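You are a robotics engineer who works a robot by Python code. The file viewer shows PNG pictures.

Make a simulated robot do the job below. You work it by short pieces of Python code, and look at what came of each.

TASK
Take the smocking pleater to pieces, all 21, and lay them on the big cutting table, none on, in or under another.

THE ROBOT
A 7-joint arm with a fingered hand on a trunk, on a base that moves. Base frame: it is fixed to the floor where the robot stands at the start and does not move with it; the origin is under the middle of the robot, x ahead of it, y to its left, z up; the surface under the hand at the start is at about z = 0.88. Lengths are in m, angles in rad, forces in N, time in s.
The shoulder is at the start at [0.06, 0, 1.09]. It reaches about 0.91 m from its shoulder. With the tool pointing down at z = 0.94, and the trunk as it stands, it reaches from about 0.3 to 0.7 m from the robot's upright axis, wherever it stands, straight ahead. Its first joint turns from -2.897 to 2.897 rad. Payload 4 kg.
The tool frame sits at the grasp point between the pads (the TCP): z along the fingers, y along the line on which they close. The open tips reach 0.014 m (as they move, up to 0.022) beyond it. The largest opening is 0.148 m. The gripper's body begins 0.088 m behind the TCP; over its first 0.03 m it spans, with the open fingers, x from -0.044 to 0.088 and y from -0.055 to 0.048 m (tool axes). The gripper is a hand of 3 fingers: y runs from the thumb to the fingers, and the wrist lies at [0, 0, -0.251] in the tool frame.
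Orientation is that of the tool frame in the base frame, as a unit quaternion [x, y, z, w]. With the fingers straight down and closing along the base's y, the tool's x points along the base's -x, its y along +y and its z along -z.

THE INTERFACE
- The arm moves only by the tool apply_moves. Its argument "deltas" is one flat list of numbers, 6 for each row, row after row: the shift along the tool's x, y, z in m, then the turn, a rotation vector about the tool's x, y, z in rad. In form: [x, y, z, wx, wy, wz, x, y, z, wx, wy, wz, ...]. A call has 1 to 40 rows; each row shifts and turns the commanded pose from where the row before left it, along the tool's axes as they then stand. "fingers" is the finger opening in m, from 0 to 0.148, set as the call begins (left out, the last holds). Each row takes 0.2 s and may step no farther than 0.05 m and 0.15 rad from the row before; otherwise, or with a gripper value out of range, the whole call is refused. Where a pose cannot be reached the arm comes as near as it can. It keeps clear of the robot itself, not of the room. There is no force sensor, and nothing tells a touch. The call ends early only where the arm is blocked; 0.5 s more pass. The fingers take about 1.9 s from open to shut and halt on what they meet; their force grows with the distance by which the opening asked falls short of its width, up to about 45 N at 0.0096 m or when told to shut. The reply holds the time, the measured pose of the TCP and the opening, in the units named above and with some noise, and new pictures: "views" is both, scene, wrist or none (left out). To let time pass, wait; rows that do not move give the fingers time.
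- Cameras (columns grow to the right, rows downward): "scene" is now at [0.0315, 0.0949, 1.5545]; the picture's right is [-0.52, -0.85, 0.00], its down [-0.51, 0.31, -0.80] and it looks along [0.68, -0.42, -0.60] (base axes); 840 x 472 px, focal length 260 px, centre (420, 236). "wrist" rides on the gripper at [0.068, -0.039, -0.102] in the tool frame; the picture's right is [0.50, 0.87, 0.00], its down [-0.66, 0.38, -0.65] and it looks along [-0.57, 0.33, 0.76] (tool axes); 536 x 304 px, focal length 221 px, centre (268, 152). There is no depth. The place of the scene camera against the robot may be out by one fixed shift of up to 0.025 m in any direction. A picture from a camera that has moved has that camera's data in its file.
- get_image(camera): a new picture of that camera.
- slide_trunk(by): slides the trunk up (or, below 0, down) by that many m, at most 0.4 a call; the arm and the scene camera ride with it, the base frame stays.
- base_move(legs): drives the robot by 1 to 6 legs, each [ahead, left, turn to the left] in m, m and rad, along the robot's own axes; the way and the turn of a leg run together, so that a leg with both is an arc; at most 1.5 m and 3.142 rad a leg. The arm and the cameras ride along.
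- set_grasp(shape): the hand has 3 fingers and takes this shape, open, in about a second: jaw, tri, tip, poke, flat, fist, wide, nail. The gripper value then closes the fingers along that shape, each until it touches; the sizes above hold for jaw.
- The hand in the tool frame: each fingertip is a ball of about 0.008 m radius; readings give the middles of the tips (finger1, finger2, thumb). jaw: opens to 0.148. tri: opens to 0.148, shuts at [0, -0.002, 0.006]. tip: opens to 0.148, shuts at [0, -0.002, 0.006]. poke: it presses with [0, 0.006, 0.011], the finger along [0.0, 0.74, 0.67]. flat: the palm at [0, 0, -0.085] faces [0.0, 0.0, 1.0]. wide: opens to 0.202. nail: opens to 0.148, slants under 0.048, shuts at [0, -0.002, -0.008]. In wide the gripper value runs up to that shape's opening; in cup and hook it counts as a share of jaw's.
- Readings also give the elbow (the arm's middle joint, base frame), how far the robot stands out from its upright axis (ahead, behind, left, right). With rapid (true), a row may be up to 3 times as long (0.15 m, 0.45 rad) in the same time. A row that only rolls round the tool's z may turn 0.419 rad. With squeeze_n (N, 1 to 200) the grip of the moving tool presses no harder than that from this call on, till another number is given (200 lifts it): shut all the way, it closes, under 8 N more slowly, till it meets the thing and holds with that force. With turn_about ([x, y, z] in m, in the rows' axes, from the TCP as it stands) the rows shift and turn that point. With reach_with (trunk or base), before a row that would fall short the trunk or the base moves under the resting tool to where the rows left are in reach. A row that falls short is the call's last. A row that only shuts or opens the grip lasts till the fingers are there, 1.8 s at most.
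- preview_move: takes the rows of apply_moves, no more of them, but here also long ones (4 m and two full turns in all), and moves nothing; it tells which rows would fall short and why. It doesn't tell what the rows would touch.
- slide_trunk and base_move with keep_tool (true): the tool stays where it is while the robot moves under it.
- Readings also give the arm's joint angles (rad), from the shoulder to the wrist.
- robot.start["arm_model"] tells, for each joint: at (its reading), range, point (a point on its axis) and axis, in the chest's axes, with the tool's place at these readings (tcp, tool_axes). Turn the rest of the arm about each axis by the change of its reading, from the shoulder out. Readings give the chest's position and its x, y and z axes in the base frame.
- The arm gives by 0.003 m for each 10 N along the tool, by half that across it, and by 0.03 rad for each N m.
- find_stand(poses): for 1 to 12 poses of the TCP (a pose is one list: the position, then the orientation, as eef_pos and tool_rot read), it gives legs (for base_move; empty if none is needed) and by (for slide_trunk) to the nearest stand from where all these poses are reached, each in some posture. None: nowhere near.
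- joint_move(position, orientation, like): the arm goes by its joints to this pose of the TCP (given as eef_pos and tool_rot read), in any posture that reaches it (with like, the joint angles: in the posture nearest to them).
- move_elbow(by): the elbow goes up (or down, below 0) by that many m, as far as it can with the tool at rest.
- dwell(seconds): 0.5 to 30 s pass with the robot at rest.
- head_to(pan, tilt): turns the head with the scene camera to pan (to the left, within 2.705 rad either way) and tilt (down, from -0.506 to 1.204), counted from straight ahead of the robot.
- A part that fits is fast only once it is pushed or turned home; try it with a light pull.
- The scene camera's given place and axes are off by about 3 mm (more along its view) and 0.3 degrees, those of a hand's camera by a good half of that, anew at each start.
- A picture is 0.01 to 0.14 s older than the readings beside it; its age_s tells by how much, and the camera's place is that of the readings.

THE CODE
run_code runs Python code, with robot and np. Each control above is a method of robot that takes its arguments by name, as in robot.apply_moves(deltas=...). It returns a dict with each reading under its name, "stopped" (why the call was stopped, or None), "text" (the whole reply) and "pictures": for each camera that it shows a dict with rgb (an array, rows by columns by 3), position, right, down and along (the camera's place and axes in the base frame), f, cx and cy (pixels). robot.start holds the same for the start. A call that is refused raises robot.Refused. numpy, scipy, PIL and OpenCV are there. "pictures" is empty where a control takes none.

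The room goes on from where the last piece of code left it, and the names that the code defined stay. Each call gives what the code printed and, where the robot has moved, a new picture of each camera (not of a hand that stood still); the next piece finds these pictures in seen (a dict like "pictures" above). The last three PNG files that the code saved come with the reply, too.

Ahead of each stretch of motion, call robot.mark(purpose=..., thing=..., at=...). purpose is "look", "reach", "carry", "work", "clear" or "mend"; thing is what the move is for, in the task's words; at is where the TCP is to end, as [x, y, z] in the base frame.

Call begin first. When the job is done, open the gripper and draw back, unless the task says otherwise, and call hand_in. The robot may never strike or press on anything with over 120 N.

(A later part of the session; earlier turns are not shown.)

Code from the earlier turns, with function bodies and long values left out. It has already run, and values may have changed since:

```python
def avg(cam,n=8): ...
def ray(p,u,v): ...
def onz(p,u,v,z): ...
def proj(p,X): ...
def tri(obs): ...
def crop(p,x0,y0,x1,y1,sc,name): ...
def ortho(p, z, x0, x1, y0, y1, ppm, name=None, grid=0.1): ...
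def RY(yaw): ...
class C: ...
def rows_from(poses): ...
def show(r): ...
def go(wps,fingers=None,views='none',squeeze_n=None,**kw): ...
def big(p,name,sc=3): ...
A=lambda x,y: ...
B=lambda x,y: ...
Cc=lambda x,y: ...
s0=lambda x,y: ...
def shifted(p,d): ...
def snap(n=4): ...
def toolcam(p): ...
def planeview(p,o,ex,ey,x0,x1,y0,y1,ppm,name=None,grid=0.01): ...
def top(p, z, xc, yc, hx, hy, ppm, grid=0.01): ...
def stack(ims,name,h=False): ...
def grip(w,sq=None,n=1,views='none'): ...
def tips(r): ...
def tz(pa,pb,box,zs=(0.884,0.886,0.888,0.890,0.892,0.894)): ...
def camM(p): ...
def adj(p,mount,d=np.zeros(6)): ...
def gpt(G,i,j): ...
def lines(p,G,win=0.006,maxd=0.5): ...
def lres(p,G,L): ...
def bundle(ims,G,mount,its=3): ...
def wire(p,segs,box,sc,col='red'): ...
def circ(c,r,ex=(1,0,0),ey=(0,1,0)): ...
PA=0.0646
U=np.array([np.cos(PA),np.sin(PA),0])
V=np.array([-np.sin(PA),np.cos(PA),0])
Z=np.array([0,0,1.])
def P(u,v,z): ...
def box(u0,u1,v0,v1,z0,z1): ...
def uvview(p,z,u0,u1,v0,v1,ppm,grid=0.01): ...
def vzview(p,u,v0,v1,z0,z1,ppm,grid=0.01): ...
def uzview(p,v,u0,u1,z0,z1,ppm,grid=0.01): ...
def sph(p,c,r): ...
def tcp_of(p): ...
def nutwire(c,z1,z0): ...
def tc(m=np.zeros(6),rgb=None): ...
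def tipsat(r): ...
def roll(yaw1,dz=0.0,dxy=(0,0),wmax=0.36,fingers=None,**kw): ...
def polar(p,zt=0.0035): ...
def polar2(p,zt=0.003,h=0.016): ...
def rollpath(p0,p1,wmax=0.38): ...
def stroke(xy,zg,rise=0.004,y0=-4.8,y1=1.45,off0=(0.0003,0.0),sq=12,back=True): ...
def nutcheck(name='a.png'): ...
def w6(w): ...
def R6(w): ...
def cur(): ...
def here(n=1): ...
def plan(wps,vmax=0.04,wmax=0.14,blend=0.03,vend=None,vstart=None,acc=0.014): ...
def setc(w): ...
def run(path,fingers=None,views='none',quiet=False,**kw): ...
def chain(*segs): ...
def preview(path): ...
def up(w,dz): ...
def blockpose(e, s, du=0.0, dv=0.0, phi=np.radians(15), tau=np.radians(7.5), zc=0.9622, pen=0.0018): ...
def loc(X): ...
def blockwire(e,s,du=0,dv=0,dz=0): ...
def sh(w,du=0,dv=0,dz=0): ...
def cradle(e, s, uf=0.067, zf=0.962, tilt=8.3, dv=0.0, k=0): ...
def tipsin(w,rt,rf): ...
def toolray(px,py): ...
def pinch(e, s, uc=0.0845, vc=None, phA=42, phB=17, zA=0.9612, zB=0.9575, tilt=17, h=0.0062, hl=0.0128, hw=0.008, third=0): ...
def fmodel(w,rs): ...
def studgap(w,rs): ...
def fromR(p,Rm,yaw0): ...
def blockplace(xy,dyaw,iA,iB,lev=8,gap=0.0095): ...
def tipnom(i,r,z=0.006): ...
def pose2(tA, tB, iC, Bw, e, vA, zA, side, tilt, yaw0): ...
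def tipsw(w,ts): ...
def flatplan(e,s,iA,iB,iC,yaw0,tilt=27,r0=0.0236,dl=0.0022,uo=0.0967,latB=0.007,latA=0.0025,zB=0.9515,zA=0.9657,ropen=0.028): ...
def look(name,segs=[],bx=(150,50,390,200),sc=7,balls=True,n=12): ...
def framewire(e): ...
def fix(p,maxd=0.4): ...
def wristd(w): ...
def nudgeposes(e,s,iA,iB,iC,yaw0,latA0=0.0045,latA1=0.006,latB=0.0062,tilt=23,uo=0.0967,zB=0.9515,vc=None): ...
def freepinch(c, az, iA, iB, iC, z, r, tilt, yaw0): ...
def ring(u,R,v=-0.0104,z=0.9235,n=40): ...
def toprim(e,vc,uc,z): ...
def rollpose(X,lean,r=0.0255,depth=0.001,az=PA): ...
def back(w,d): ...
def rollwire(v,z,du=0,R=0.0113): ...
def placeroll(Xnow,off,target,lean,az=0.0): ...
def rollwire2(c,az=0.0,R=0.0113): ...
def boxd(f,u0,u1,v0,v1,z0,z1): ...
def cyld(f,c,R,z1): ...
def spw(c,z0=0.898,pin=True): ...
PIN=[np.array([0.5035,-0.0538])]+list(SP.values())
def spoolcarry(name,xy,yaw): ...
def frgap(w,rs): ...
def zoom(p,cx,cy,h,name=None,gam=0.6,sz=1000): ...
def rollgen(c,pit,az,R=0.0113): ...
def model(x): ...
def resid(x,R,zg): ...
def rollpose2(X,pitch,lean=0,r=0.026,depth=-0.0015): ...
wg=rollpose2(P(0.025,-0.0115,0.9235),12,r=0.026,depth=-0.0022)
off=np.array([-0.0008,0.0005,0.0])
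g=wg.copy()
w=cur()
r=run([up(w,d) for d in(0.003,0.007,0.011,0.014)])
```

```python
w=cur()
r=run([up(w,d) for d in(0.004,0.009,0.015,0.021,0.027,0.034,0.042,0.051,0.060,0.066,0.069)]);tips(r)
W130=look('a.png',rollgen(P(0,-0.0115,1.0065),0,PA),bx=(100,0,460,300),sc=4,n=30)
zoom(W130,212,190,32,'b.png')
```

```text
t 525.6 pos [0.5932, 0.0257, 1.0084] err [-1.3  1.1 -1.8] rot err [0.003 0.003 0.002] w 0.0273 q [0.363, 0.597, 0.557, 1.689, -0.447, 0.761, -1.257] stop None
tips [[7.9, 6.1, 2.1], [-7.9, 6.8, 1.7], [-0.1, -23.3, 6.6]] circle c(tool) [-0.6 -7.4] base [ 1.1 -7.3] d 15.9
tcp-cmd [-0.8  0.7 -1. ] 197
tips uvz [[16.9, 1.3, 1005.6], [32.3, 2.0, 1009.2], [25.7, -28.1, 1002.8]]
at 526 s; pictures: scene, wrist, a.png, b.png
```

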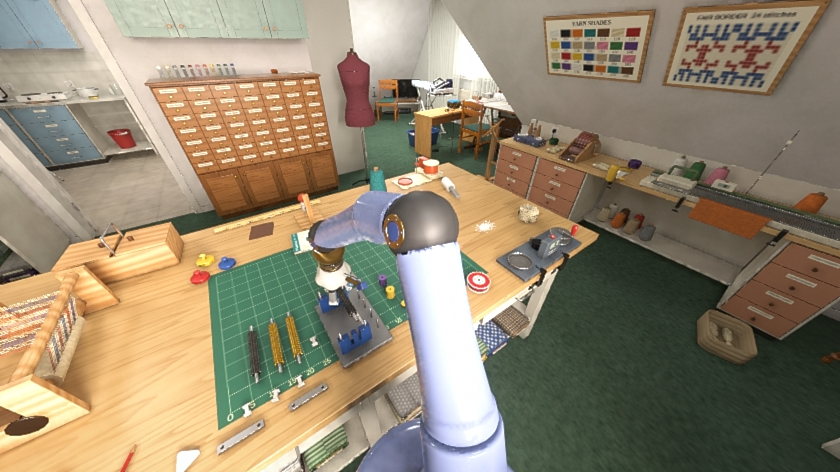

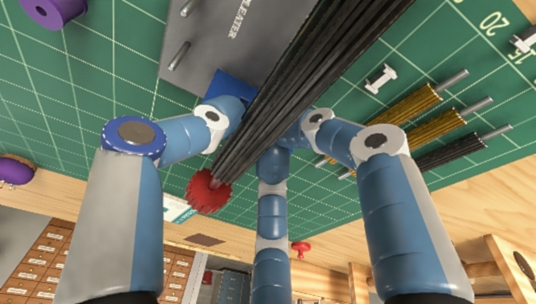

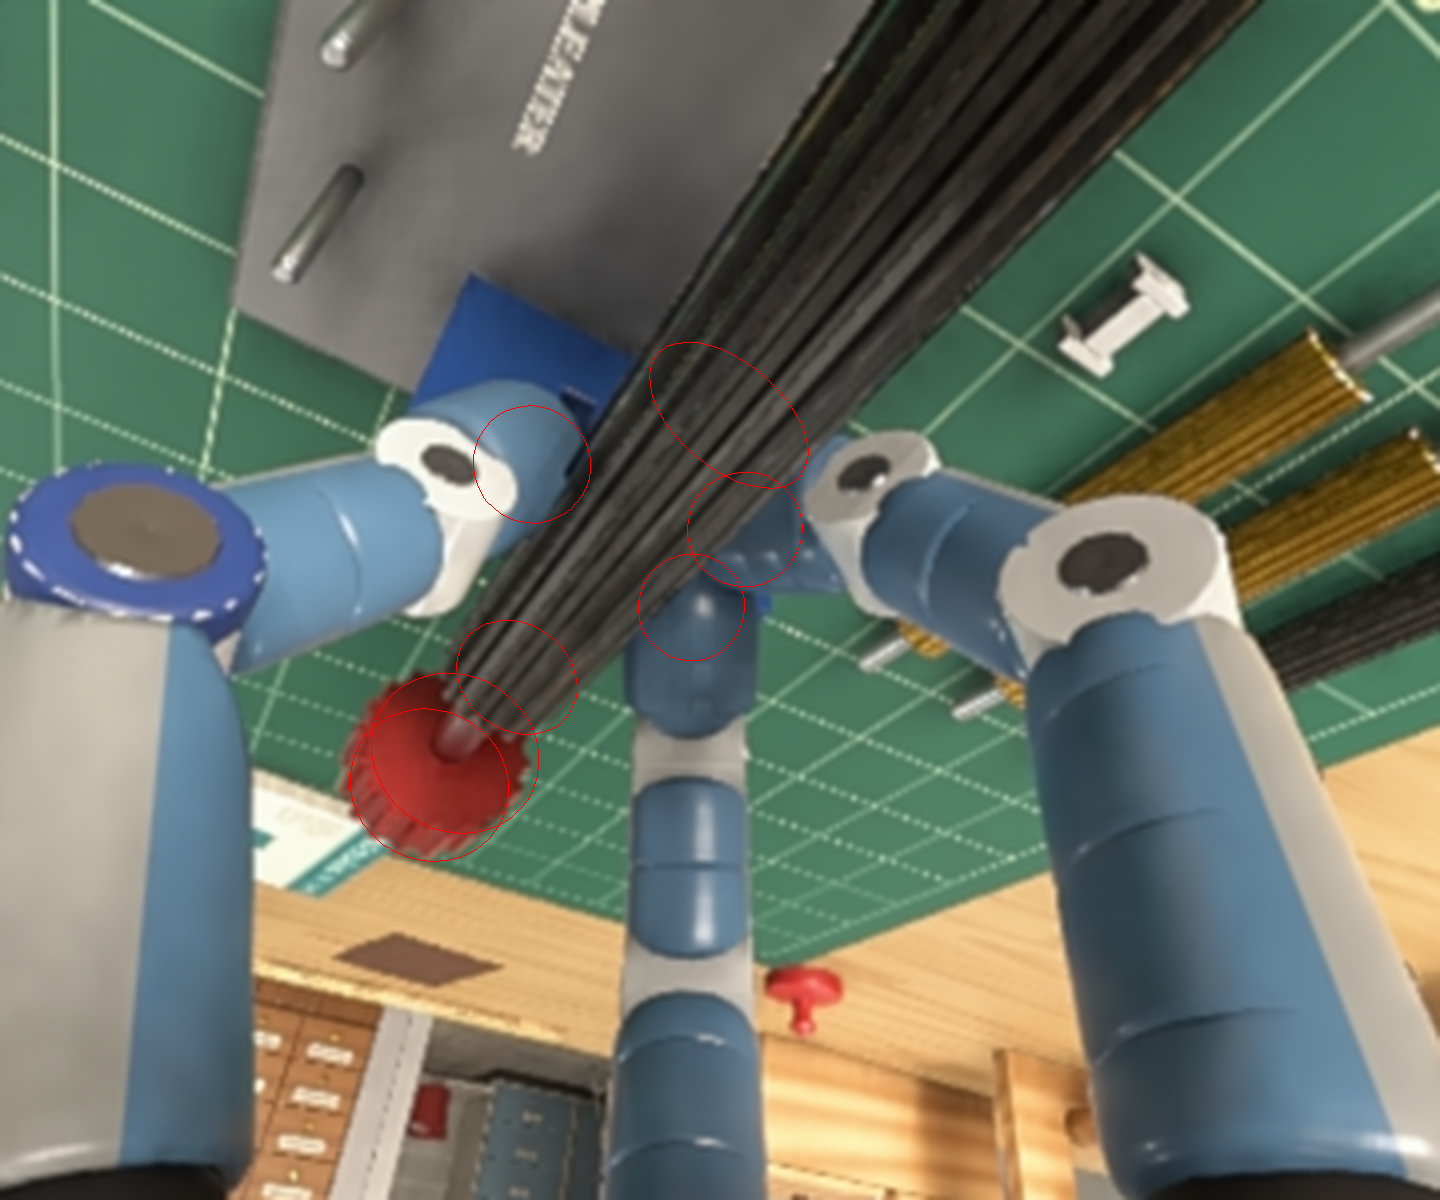

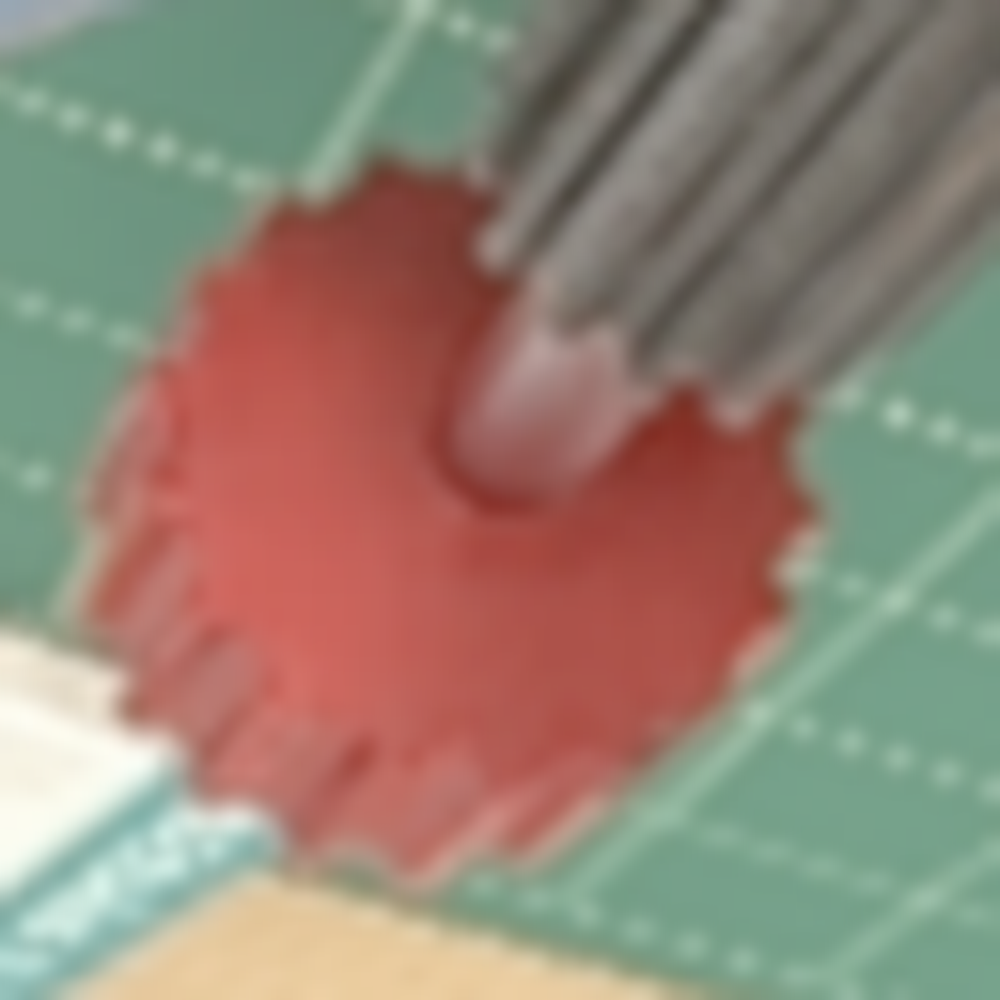

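```python
off=np.array([-0.0008,0.0007,-0.001])
Xn=P(0.025,-0.0125,1.006)
a_t=C.R.inv().apply(Xn-(C.p+off));print(a_t*1000)
wp=np.r_[0,0,0,0.0,0,-np.radians(13)]
off2=np.array([0,0.0025,-0.001])
wp[:3]=np.array([0.640,0.337,0.8954])-R6(wp).apply(a_t)-off2
print(wp,wristd(wp),R6(wp).apply([0,0,1]))
w=cur();m=wp.copy();m[:3]=[0.632,0.305,0.995]
path=plan([m,up(wp,0.04),up(wp,0.010)],vmax=0.03,acc=0.007,blend=[0.05,0.02],vend=0.005)
print(np.round(path,3));preview(path)
r=run(path);tips(r)
W131=look('a.png',rollgen(np.array([0.615,0.337,0.9045]),np.radians(1),0)+rollwire2([0.616,0.282,0.8919]),bx=(100,0,460,300),sc=4)
```

```text
[-0.0913 -7.6996  3.3082]
[ 0.6392  0.3422  0.8996  0.      0.     -0.2269] 0.6247832655033108 [ 0.225   0.     -0.9744]
[[ 0.595  0.031  1.01   0.063  0.013 -0.209]
 [ 0.597  0.044  1.009  0.06   0.013 -0.21 ]
 [ 0.6    0.063  1.008  0.056  0.012 -0.211]
 [ 0.603  0.089  1.007  0.05   0.01  -0.213]
 [ 0.607  0.117  1.005  0.043  0.009 -0.215]
 [ 0.61   0.144  1.004  0.037  0.008 -0.217]
 [ 0.614  0.172  1.002  0.031  0.006 -0.218]
 [ 0.618  0.199  1.001  0.024  0.005 -0.22 ]
 [ 0.622  0.227  0.999  0.018  0.004 -0.222]
 [ 0.625  0.255  0.998  0.012  0.002 -0.224]
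 [ 0.629  0.282  0.994  0.006  0.001 -0.225]
 [ 0.633  0.307  0.983  0.001  0.    -0.227]
 [ 0.636  0.326  0.963  0.     0.    -0.227]
 [ 0.638  0.338  0.943  0.     0.    -0.227]
 [ 0.639  0.342  0.925  0.     0.    -0.227]
 [ 0.639  0.342  0.914  0.     0.    -0.227]
 [ 0.639  0.342  0.91   0.     0.    -0.227]]
every row is in reach
fingertips at the last pose, as now bent (base frame): [[0.63, 0.35, 0.904], [0.646, 0.35, 0.909], [0.639, 0.319, 0.902]]
t 529.4 pos [0.6385, 0.3427, 0.9079] err [-0.7  0.5 -1.7] rot err [-0.    -0.004  0.004] w 0.0276 q [-0.414, 1.145, 0.391, 0.923, -0.583, 0.974, -0.726] stop None
tips [[8.4, 6.0, 1.8], [-7.9, 6.8, 1.7], [-0.1, -23.3, 6.6]] circle c(tool) [-0.4 -7.3] base [ 0.4 -7.3] d 16.0
tcp-cmd [-0.7  1.  -0.7] 96
tips uvz [[82.0, 316.1, 905.2], [97.9, 315.9, 909.0], [89.7, 286.3, 902.4]]
at 529 s; pictures: scene, wrist, a.png
```

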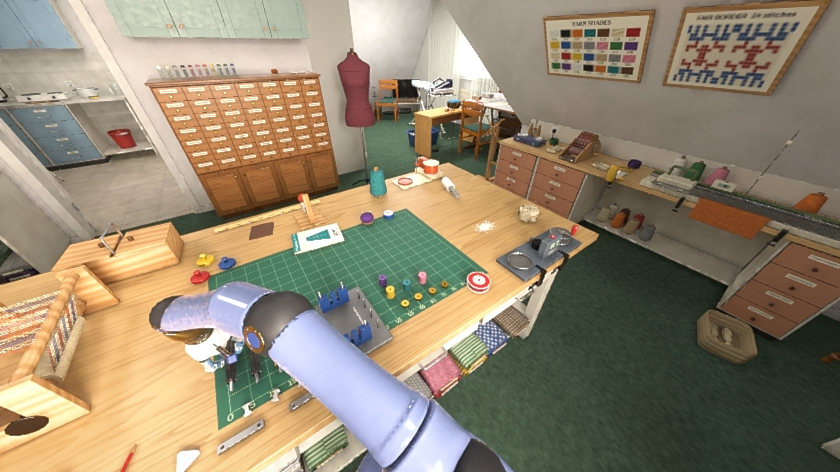

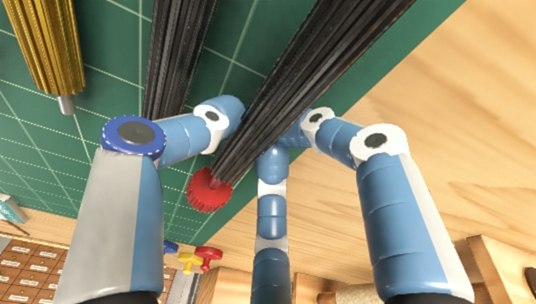

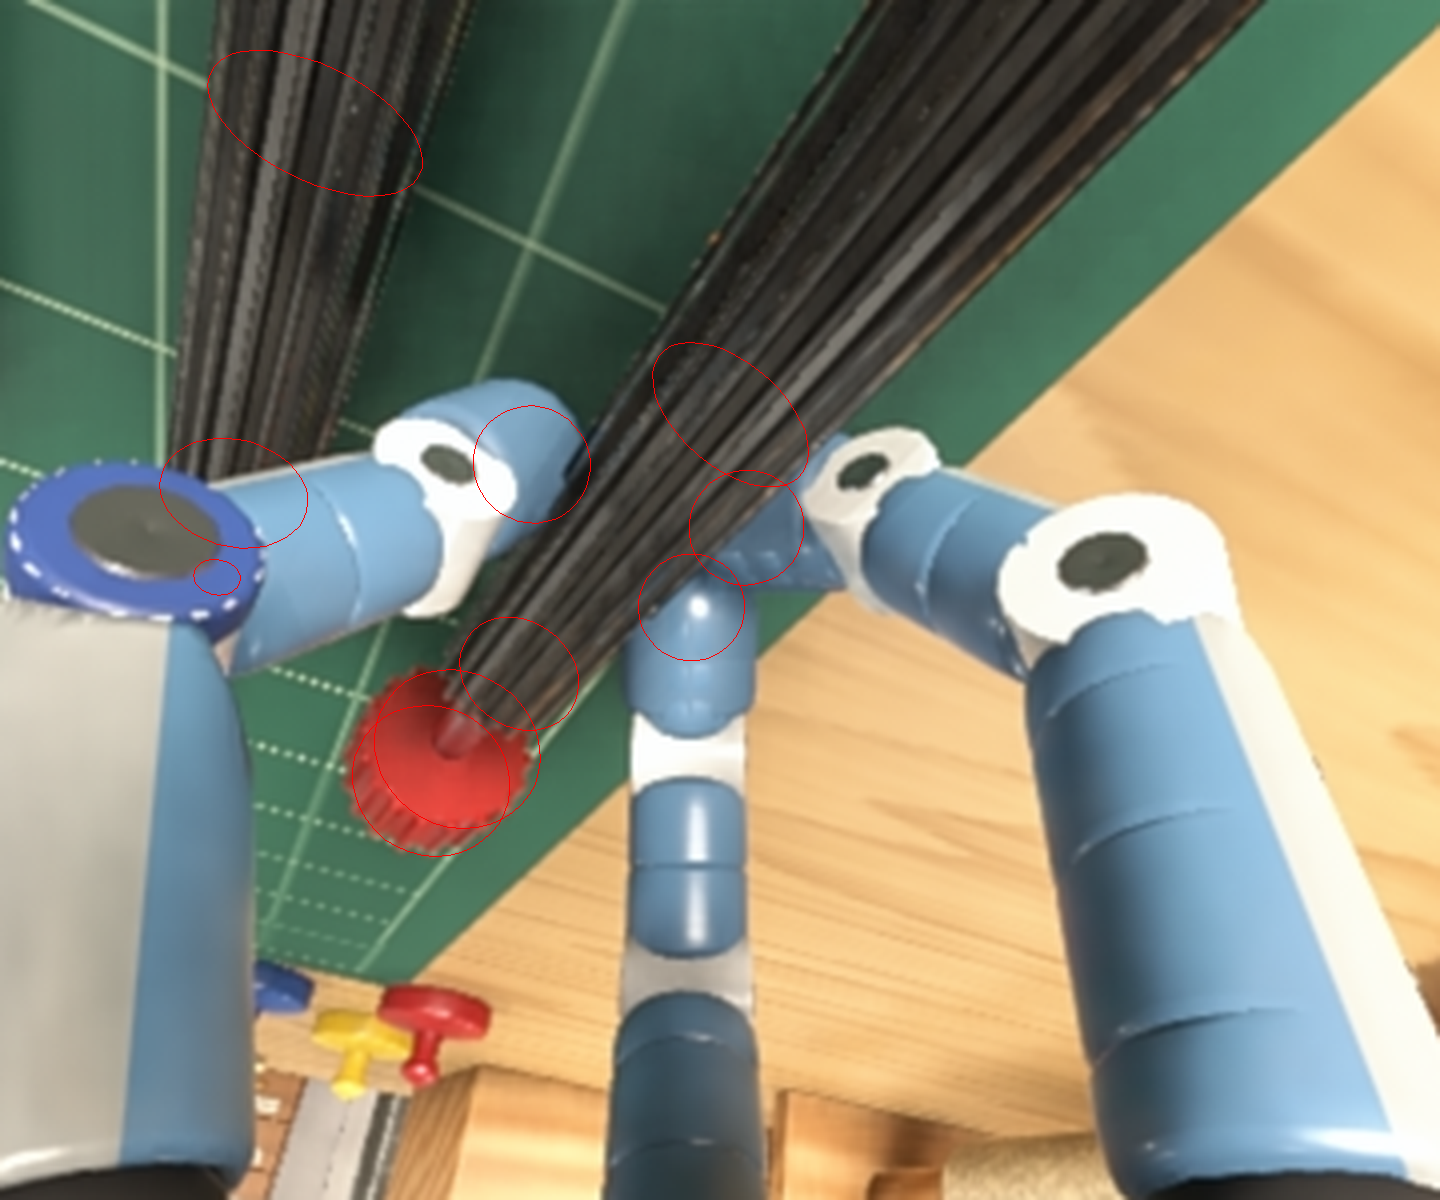

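```python
r=run([up(wp,d) for d in(0.005,0.002,0.0,-0.001)]);tips(r)
robot.mark(purpose='clear',thing='lower right roller with knob',at=list(wp[:3]+[0,0,0.05]))
a=up(wp,0.0015);a[1]+=0.001
r=run([up(wp,0.0),a],fingers=0.044);tips(r)
W132=look('a.png',rollgen(np.array([0.615,0.336,0.8944]),np.radians(2.3),0)+rollwire2([0.616,0.282,0.8919]),bx=(100,0,460,300),sc=4)
```

```text
t 530.6 pos [0.6377, 0.3423, 0.8968] err [-1.5  0.1 -1.8] rot err [-0.    -0.004  0.004] w 0.0277 q [-0.417, 1.161, 0.384, 0.93, -0.586, 0.951, -0.716] stop None
tips [[7.7, 7.3, 1.7], [-7.9, 6.8, 1.7], [-0.1, -23.3, 6.6]] circle c(tool) [ 0.4 -7.1] base [-0.3 -7.1] d 16.4
t 531.5 pos [0.6371, 0.344, 0.9001] err [-2.1  0.8 -1. ] rot err [-0.    -0.004  0.004] w 0.0351 q [-0.417, 1.155, 0.386, 0.929, -0.585, 0.958, -0.717] stop None
tips [[11.2, 8.1, 1.9], [-10.4, 8.8, 2.5], [-0.2, -27.7, 6.1]] circle c(tool) [-0.1 -8. ] base [ 0.1 -8. ] d 23.4
tcp-cmd [-1.8  1.  -1.3] 83
tips uvz [[78.4, 319.4, 895.4], [99.6, 318.9, 899.7], [88.3, 283.0, 893.9]]
at 532 s; pictures: scene, wrist, a.png
```

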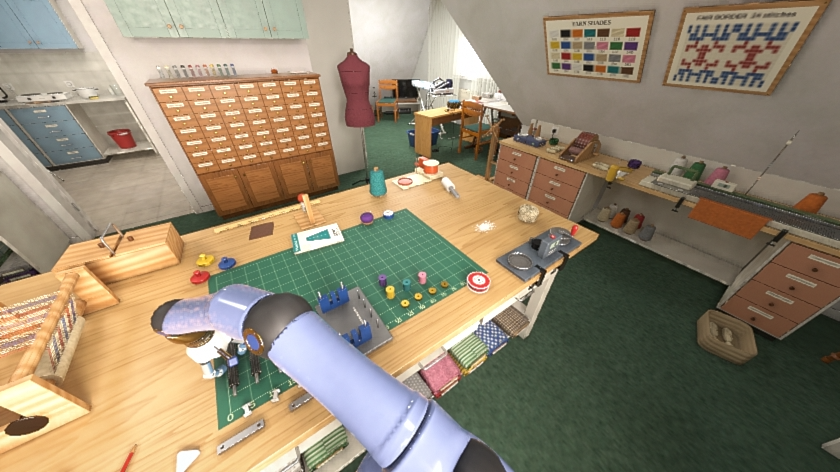

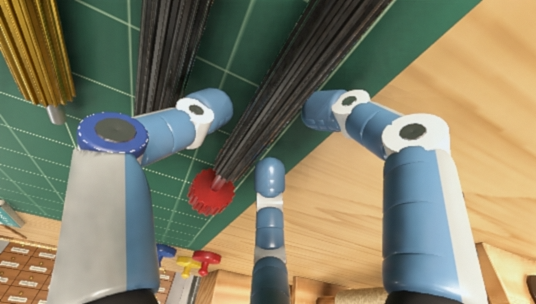

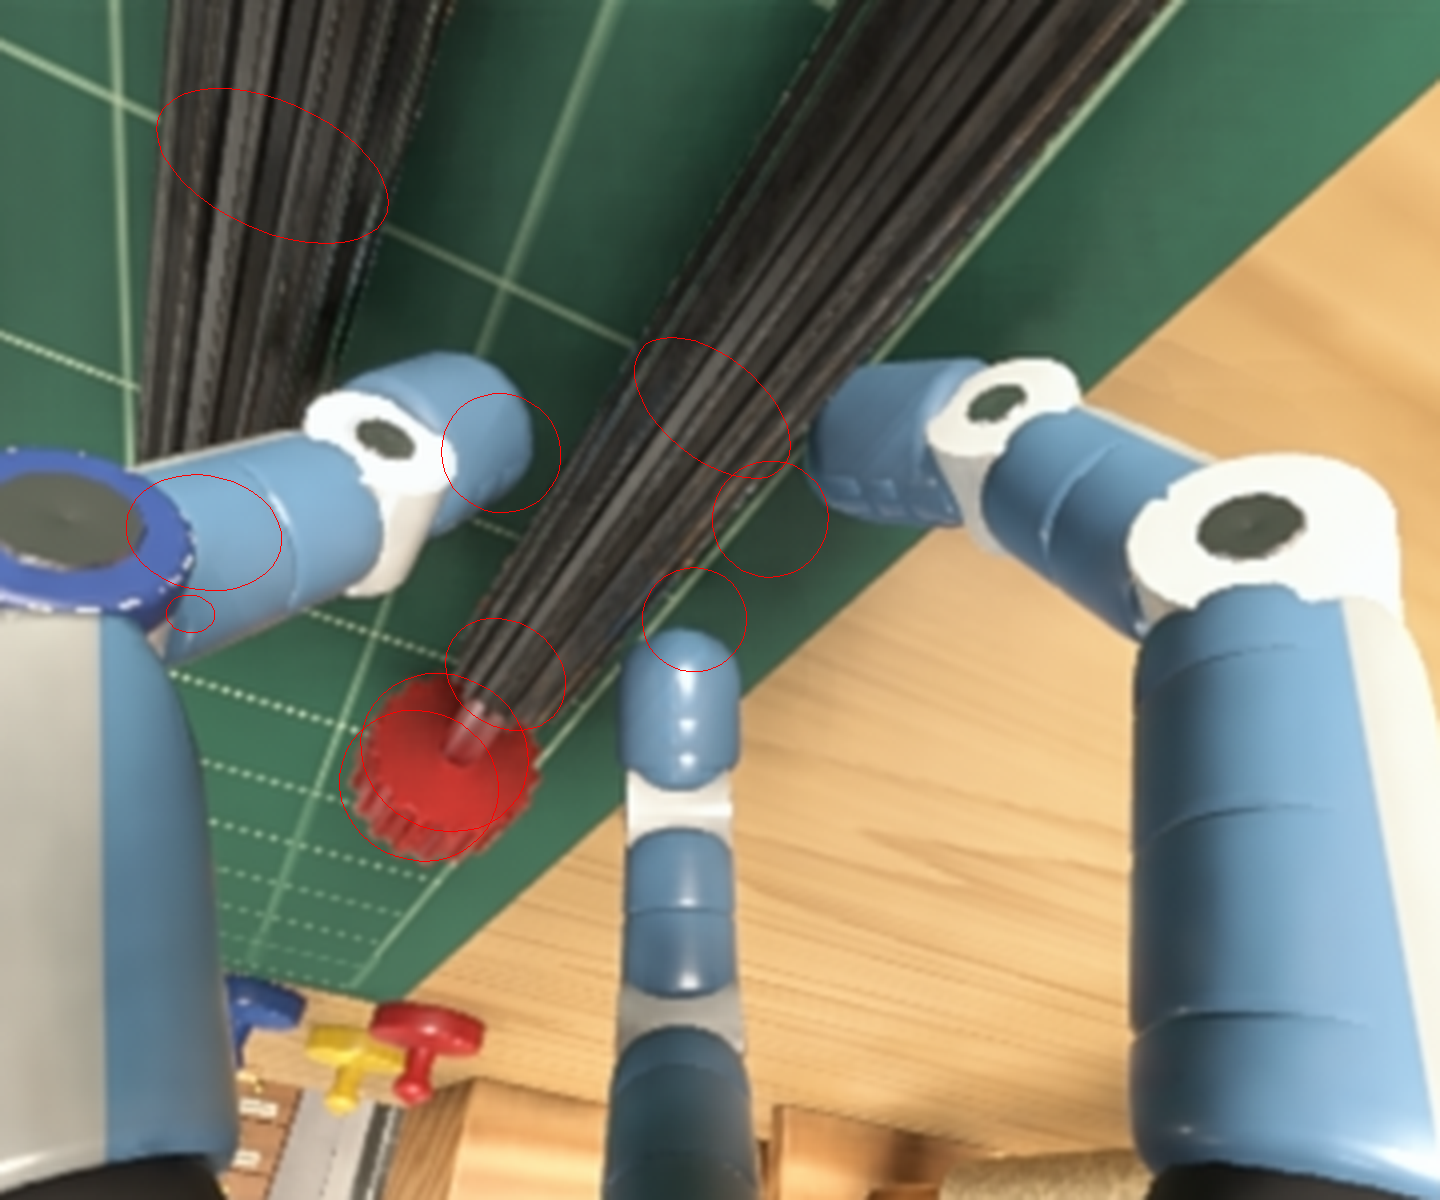

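```python
YF=PA-np.pi/2
def framepose(e,z=0.953,o=0.0062): return np.r_[P(e*0.085+o,-0.0003,z),YF,0,0]
wg=framepose(1)
for rr in(0.030,0.0213): print(tipsw(wg,[tipnom(i,rr) for i in range(3)]),studgap(wg,[rr]*3),frgap(wg,[rr]*3))
w=cur();a=w.copy();a[:3]+=[0,0.003,0.04]
b=np.r_[0.645,0.25,1.015,-0.35,0,-0.15]
c=up(wg,0.075)
path=plan([a,b,c,up(wg,0.028)],vmax=0.04,wmax=0.145,blend=[0.015,0.05,0.025],vstart=0.008)
for p_ in path: print(np.round(p_,3),min(studgap(p_,[0.03]*3)),frgap(p_,[0.03]*3))
print(robot.preview_move(deltas=rows_from([(w6(x)[:3],R6(w6(x))) for x in path]))['text'])
```

```text
[[106.2, 25.7, 947.0], [106.2, -26.3, 947.0], [61.2, -0.3, 947.0]] [np.float64(13.1), np.float64(11.9), np.float64(31.0)] 5.2
[[101.9, 18.1, 947.0], [101.9, -18.7, 947.0], [69.9, -0.3, 947.0]] [np.float64(12.2), np.float64(10.9), np.float64(26.8)] -0.9
[ 0.639  0.344  0.909  0.     0.    -0.227] 199.1 192.1
[ 0.639  0.345  0.929 -0.001  0.    -0.227] 200.5 194.0
[ 0.64   0.326  0.956 -0.072  0.    -0.211] 182.9 179.5
[ 0.642  0.296  0.979 -0.181  0.    -0.187] 157.8 158.4
[ 0.644  0.265  1.001 -0.3    0.    -0.163] 137.2 142.1
[ 0.646  0.235  1.014 -0.436  0.    -0.14 ] 119.2 124.0
[ 0.648  0.209  1.017 -0.572  0.    -0.121] 100.8 105.7
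[ 0.65   0.183  1.019 -0.708  0.    -0.104] 82.5 86.8
[ 0.652  0.158  1.021 -0.845  0.    -0.086] 63.4 70.1
[ 0.653  0.132  1.022 -0.981  0.    -0.068] 45.8 57.3
[ 0.655  0.107  1.024 -1.118  0.    -0.05 ] 32.9 50.6
[ 0.657  0.081  1.025 -1.254  0.    -0.033] 28.7 51.1
[ 0.659  0.056  1.027 -1.39   0.    -0.015] 30.1 52.7
[ 0.66   0.035  1.013 -1.503  0.    -0.   ] 20.0 39.7
[ 0.66   0.034  0.99  -1.506  0.     0.   ] 11.9 18.8
[ 0.66   0.034  0.981 -1.506  0.     0.   ] 11.9 11.2
every row is in reach
fingertips at the last pose, as now bent (base frame): [[0.672, 0.061, 0.975], [0.675, 0.011, 0.975], [0.628, 0.033, 0.975]]
at 532 s; pictures: scene, wrist
```

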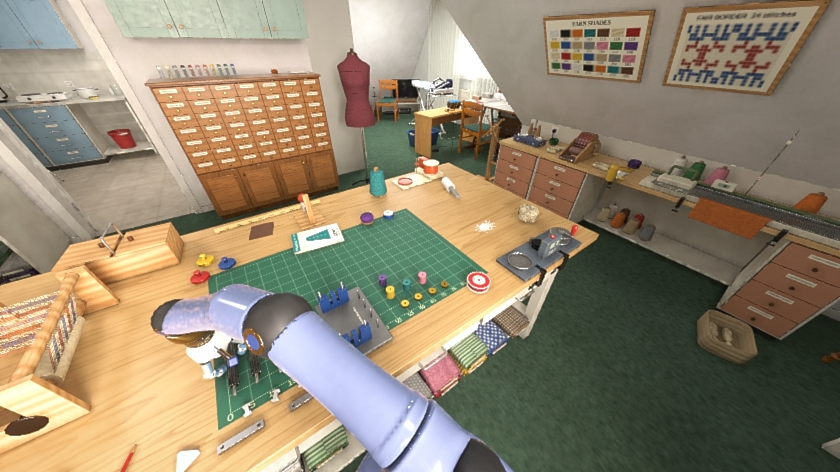

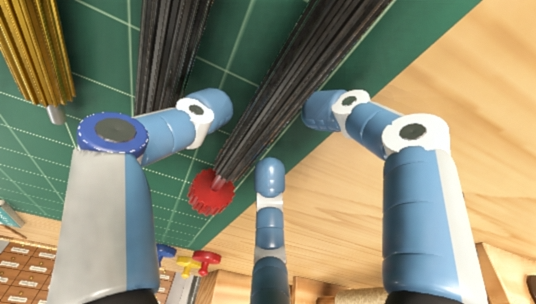

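```python
robot.mark(purpose='reach',thing='far end frame',at=list(wg[:3]))
r=run(path);tips(r)
W133=look('a.png',framewire(1),bx=(100,0,460,300),sc=4)
uvview(W133,0.961,0.05,0.12,-0.06,0.06,8000).save('b.png')
```

```text
t 535.6 pos [0.6582, 0.0353, 0.9799] err [-2.   1.2 -1.1] rot err [ 0.    -0.003  0.006] w 0.0455 q [0.049, 0.922, 0.213, 1.073, -0.185, 1.162, 0.086] stop None
tips [[25.9, 15.3, 5.9], [-25.4, 15.2, 5.9], [0.2, -29.7, 5.2]] circle c(tool) [0.3 0.1] base [0.1 0.3] d 43.6
tcp-cmd [-1.   0.9 -0.7] 316
tips uvz [[105.5, 26.7, 974.5], [105.6, -24.6, 974.4], [60.6, 0.8, 975.0]]
at 536 s; pictures: scene, wrist, a.png, b.png
```

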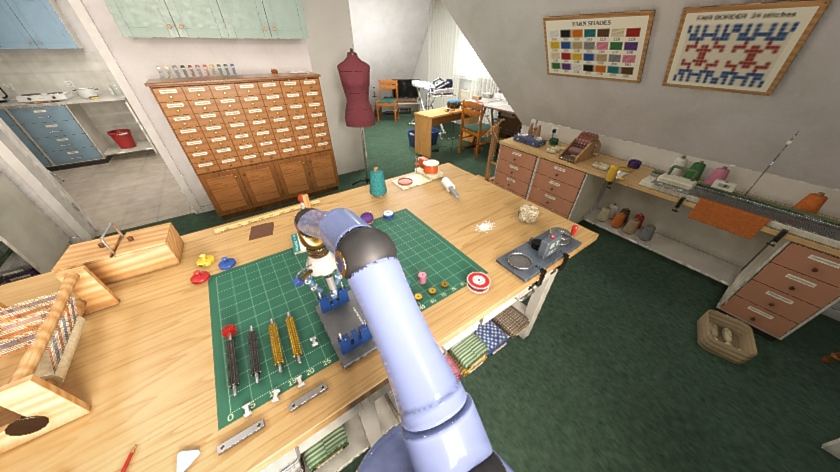

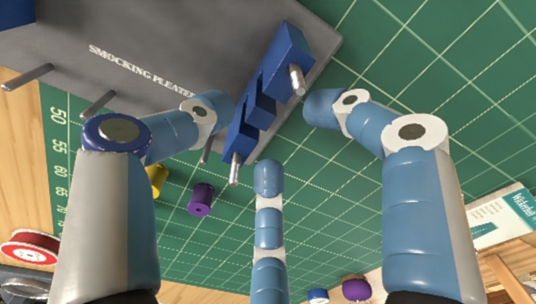

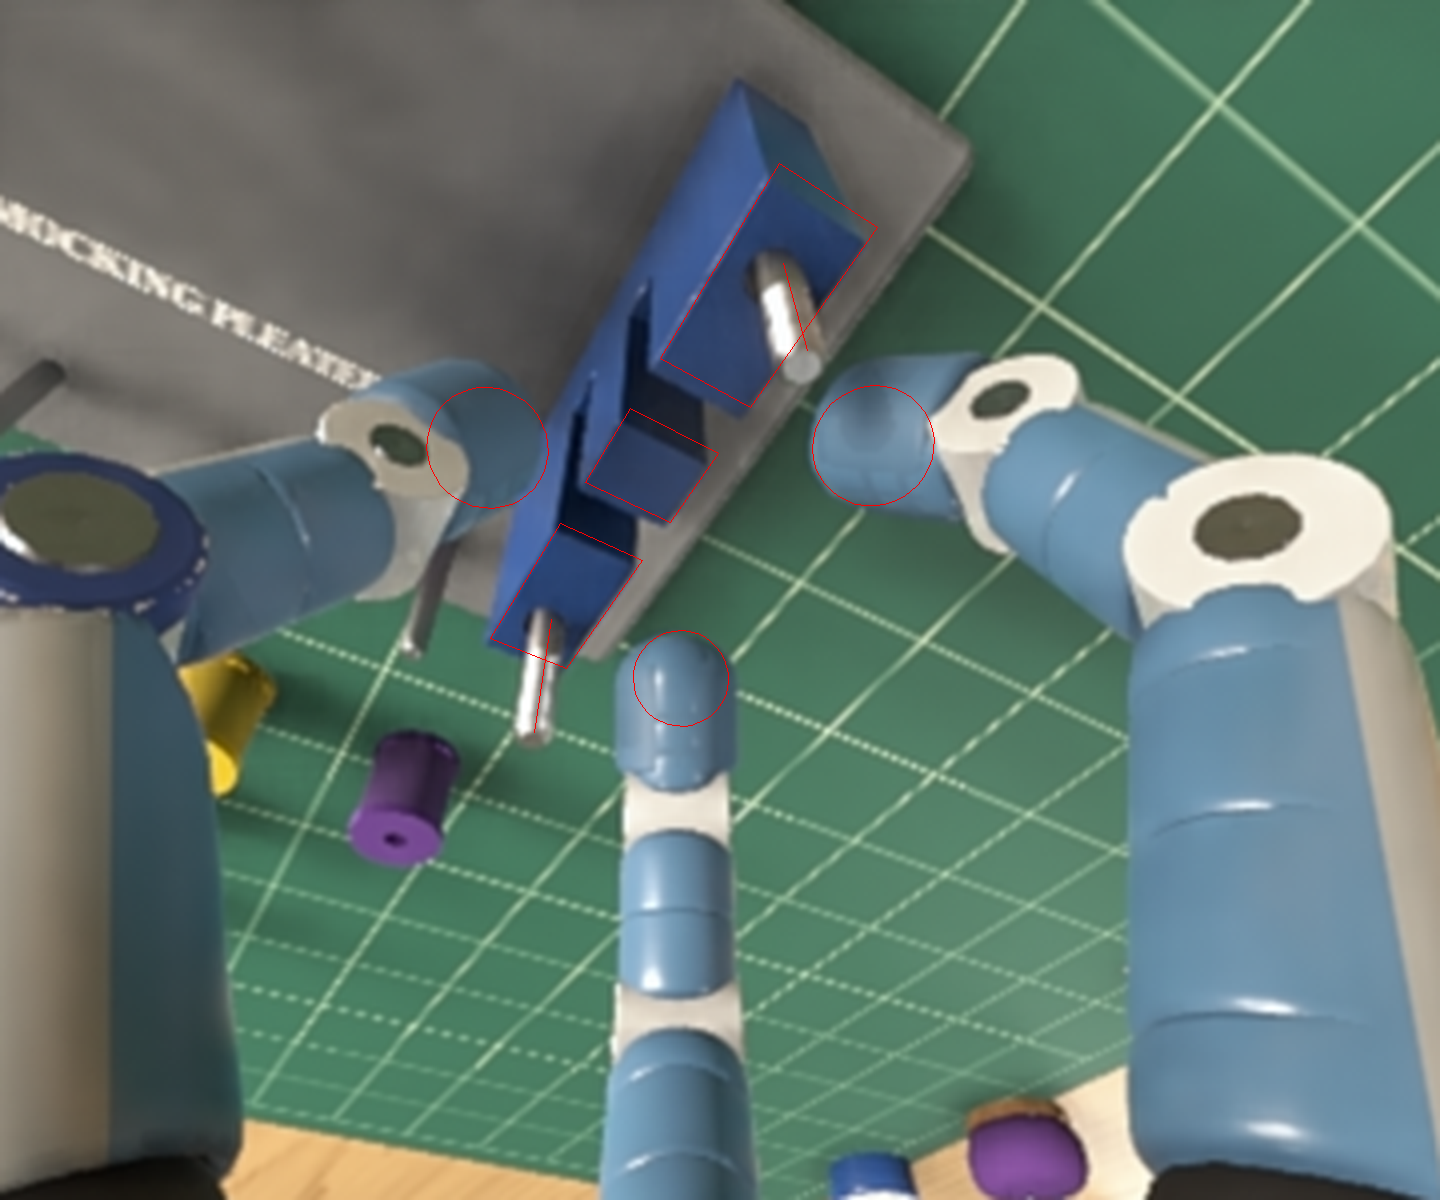

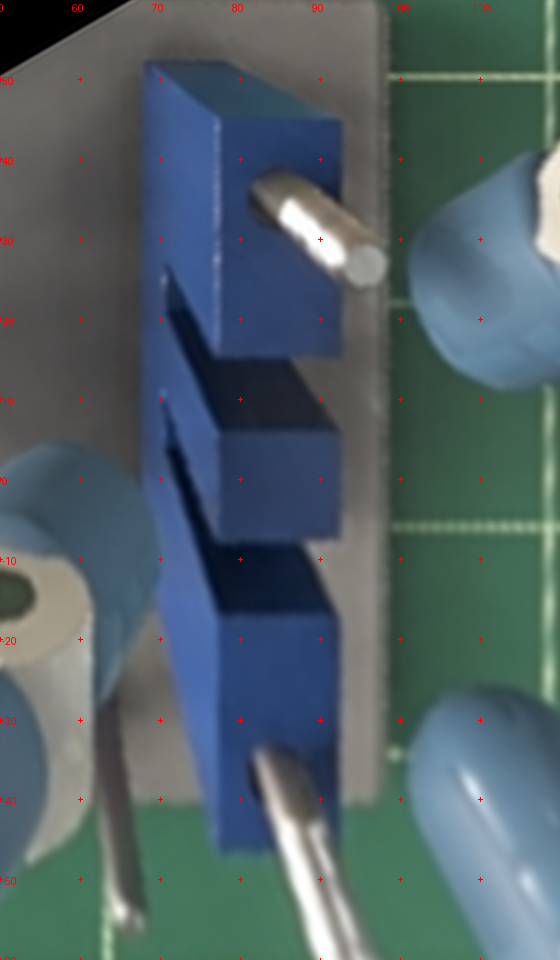

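```python
g=np.r_[P(0.0908,-0.0008,0.952)-[-0.001,0.0009,-0.0007],YF,0,0]
r=run([up(g,d) for d in(0.018,0.009,0.003,0)],fingers=0.040);tips(r)
r=grip(0.010,sq=15,n=2)
W134=look('a.png',framewire(1),bx=(130,20,430,260),sc=5)
```

```text
t 536.9 pos [0.66, 0.0338, 0.9519] err [-0.9  1.2 -0.8] rot err [ 0.    -0.003  0.006] w 0.0395 q [0.049, 0.96, 0.206, 1.087, -0.188, 1.11, 0.084] stop None
tips [[24.0, 14.5, 6.3], [-24.4, 13.9, 5.9], [0.2, -27.5, 6.2]] circle c(tool) [-0.   0.4] base [ 0.4 -0. ] d 39.7
t 538.3 pos [0.659, 0.0335, 0.9521] err [-1.9  0.9 -0.6] rot err [-0.001 -0.001  0.006] w 0.0174 q [0.049, 0.962, 0.206, 1.087, -0.188, 1.112, 0.084] stop None
tips [[10.3, 8.1, 2.8], [-9.8, 8.3, 3.4], [0.1, -17.0, 6.2]] circle c(tool) [ 0.1 -2.4] base [-2.4 -0. ] d 13.2
tcp-cmd [-1.1  0.7 -0.6] 316
tips uvz [[98.7, 9.3, 949.3], [99.0, -10.8, 948.6], [73.7, -1.0, 945.9]]
at 538 s; pictures: scene, wrist, a.png
```

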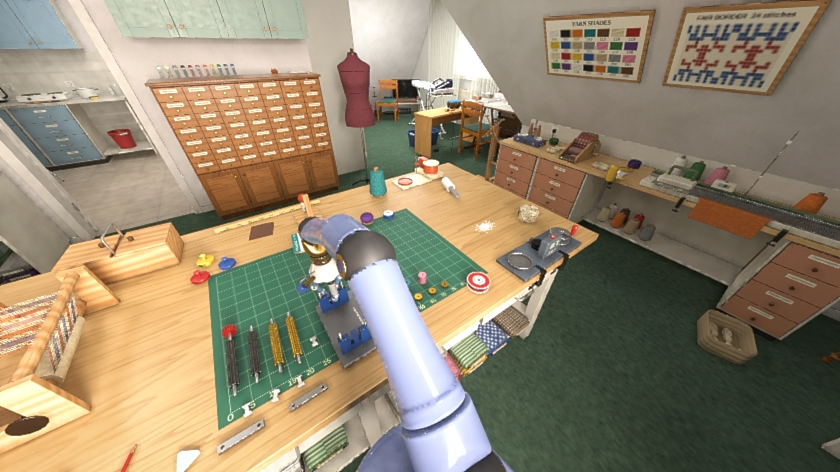

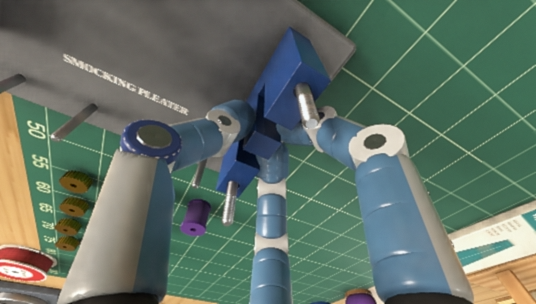

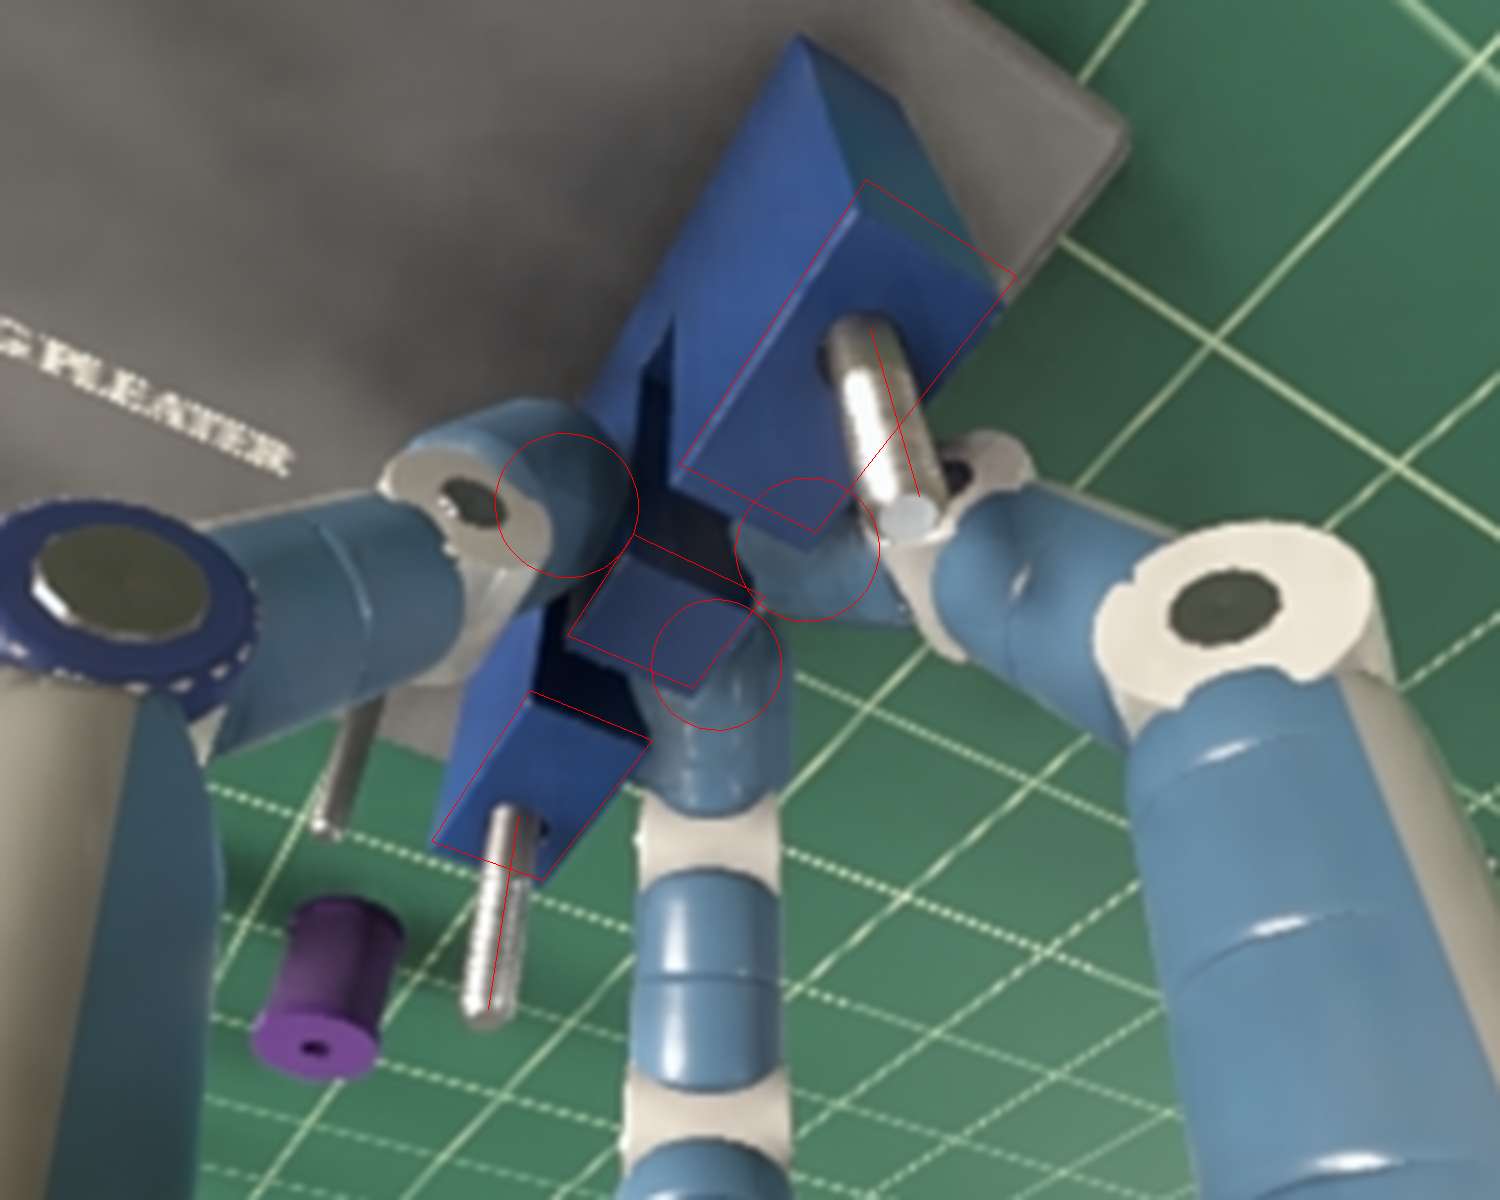

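```python
robot.mark(purpose='carry',thing='far end frame',at=[0.456,-0.29,0.935])
w=cur()
r=run([up(w,d) for d in(0.003,0.007,0.012,0.017,0.020)]);tips(r)
def fbox(c,az,z0): 
    ax=np.array([np.cos(az),np.sin(az),0]);n=np.cross(Z,ax);c=np.r_[c[:2],0]
    k=[c+ax*a*0.0078+n*b*0.0457 for a,b in((1,1),(1,-1),(-1,-1),(-1,1),(1,1))]
    return [[a+Z*z for a in k] for z in(z0,z0+0.063)]+[[a+Z*z0,a+Z*(z0+0.063)] for a in k[:4]]
W135=look('a.png',fbox(P(0.0848,-0.0008,0),PA,0.918)+box(-0.125,0.125,-0.10,0.06,0.898,0.898),bx=(100,0,460,300),sc=4)
```

```text
t 539.6 pos [0.6601, 0.0343, 0.9716] err [-0.8  1.7 -1.1] rot err [ 0.    -0.003  0.006] w 0.0174 q [0.051, 0.932, 0.209, 1.079, -0.183, 1.147, 0.08] stop None
tips [[10.3, 8.1, 2.8], [-9.8, 8.3, 3.4], [0.1, -17.0, 6.2]] circle c(tool) [ 0.1 -2.4] base [-2.4 -0. ] d 13.2
tcp-cmd [-1.4  0.9 -0.3] 306
tips uvz [[98.4, 9.5, 969.6], [98.7, -10.6, 969.0], [73.4, -0.8, 966.2]]
at 540 s; pictures: scene, wrist, a.png
```

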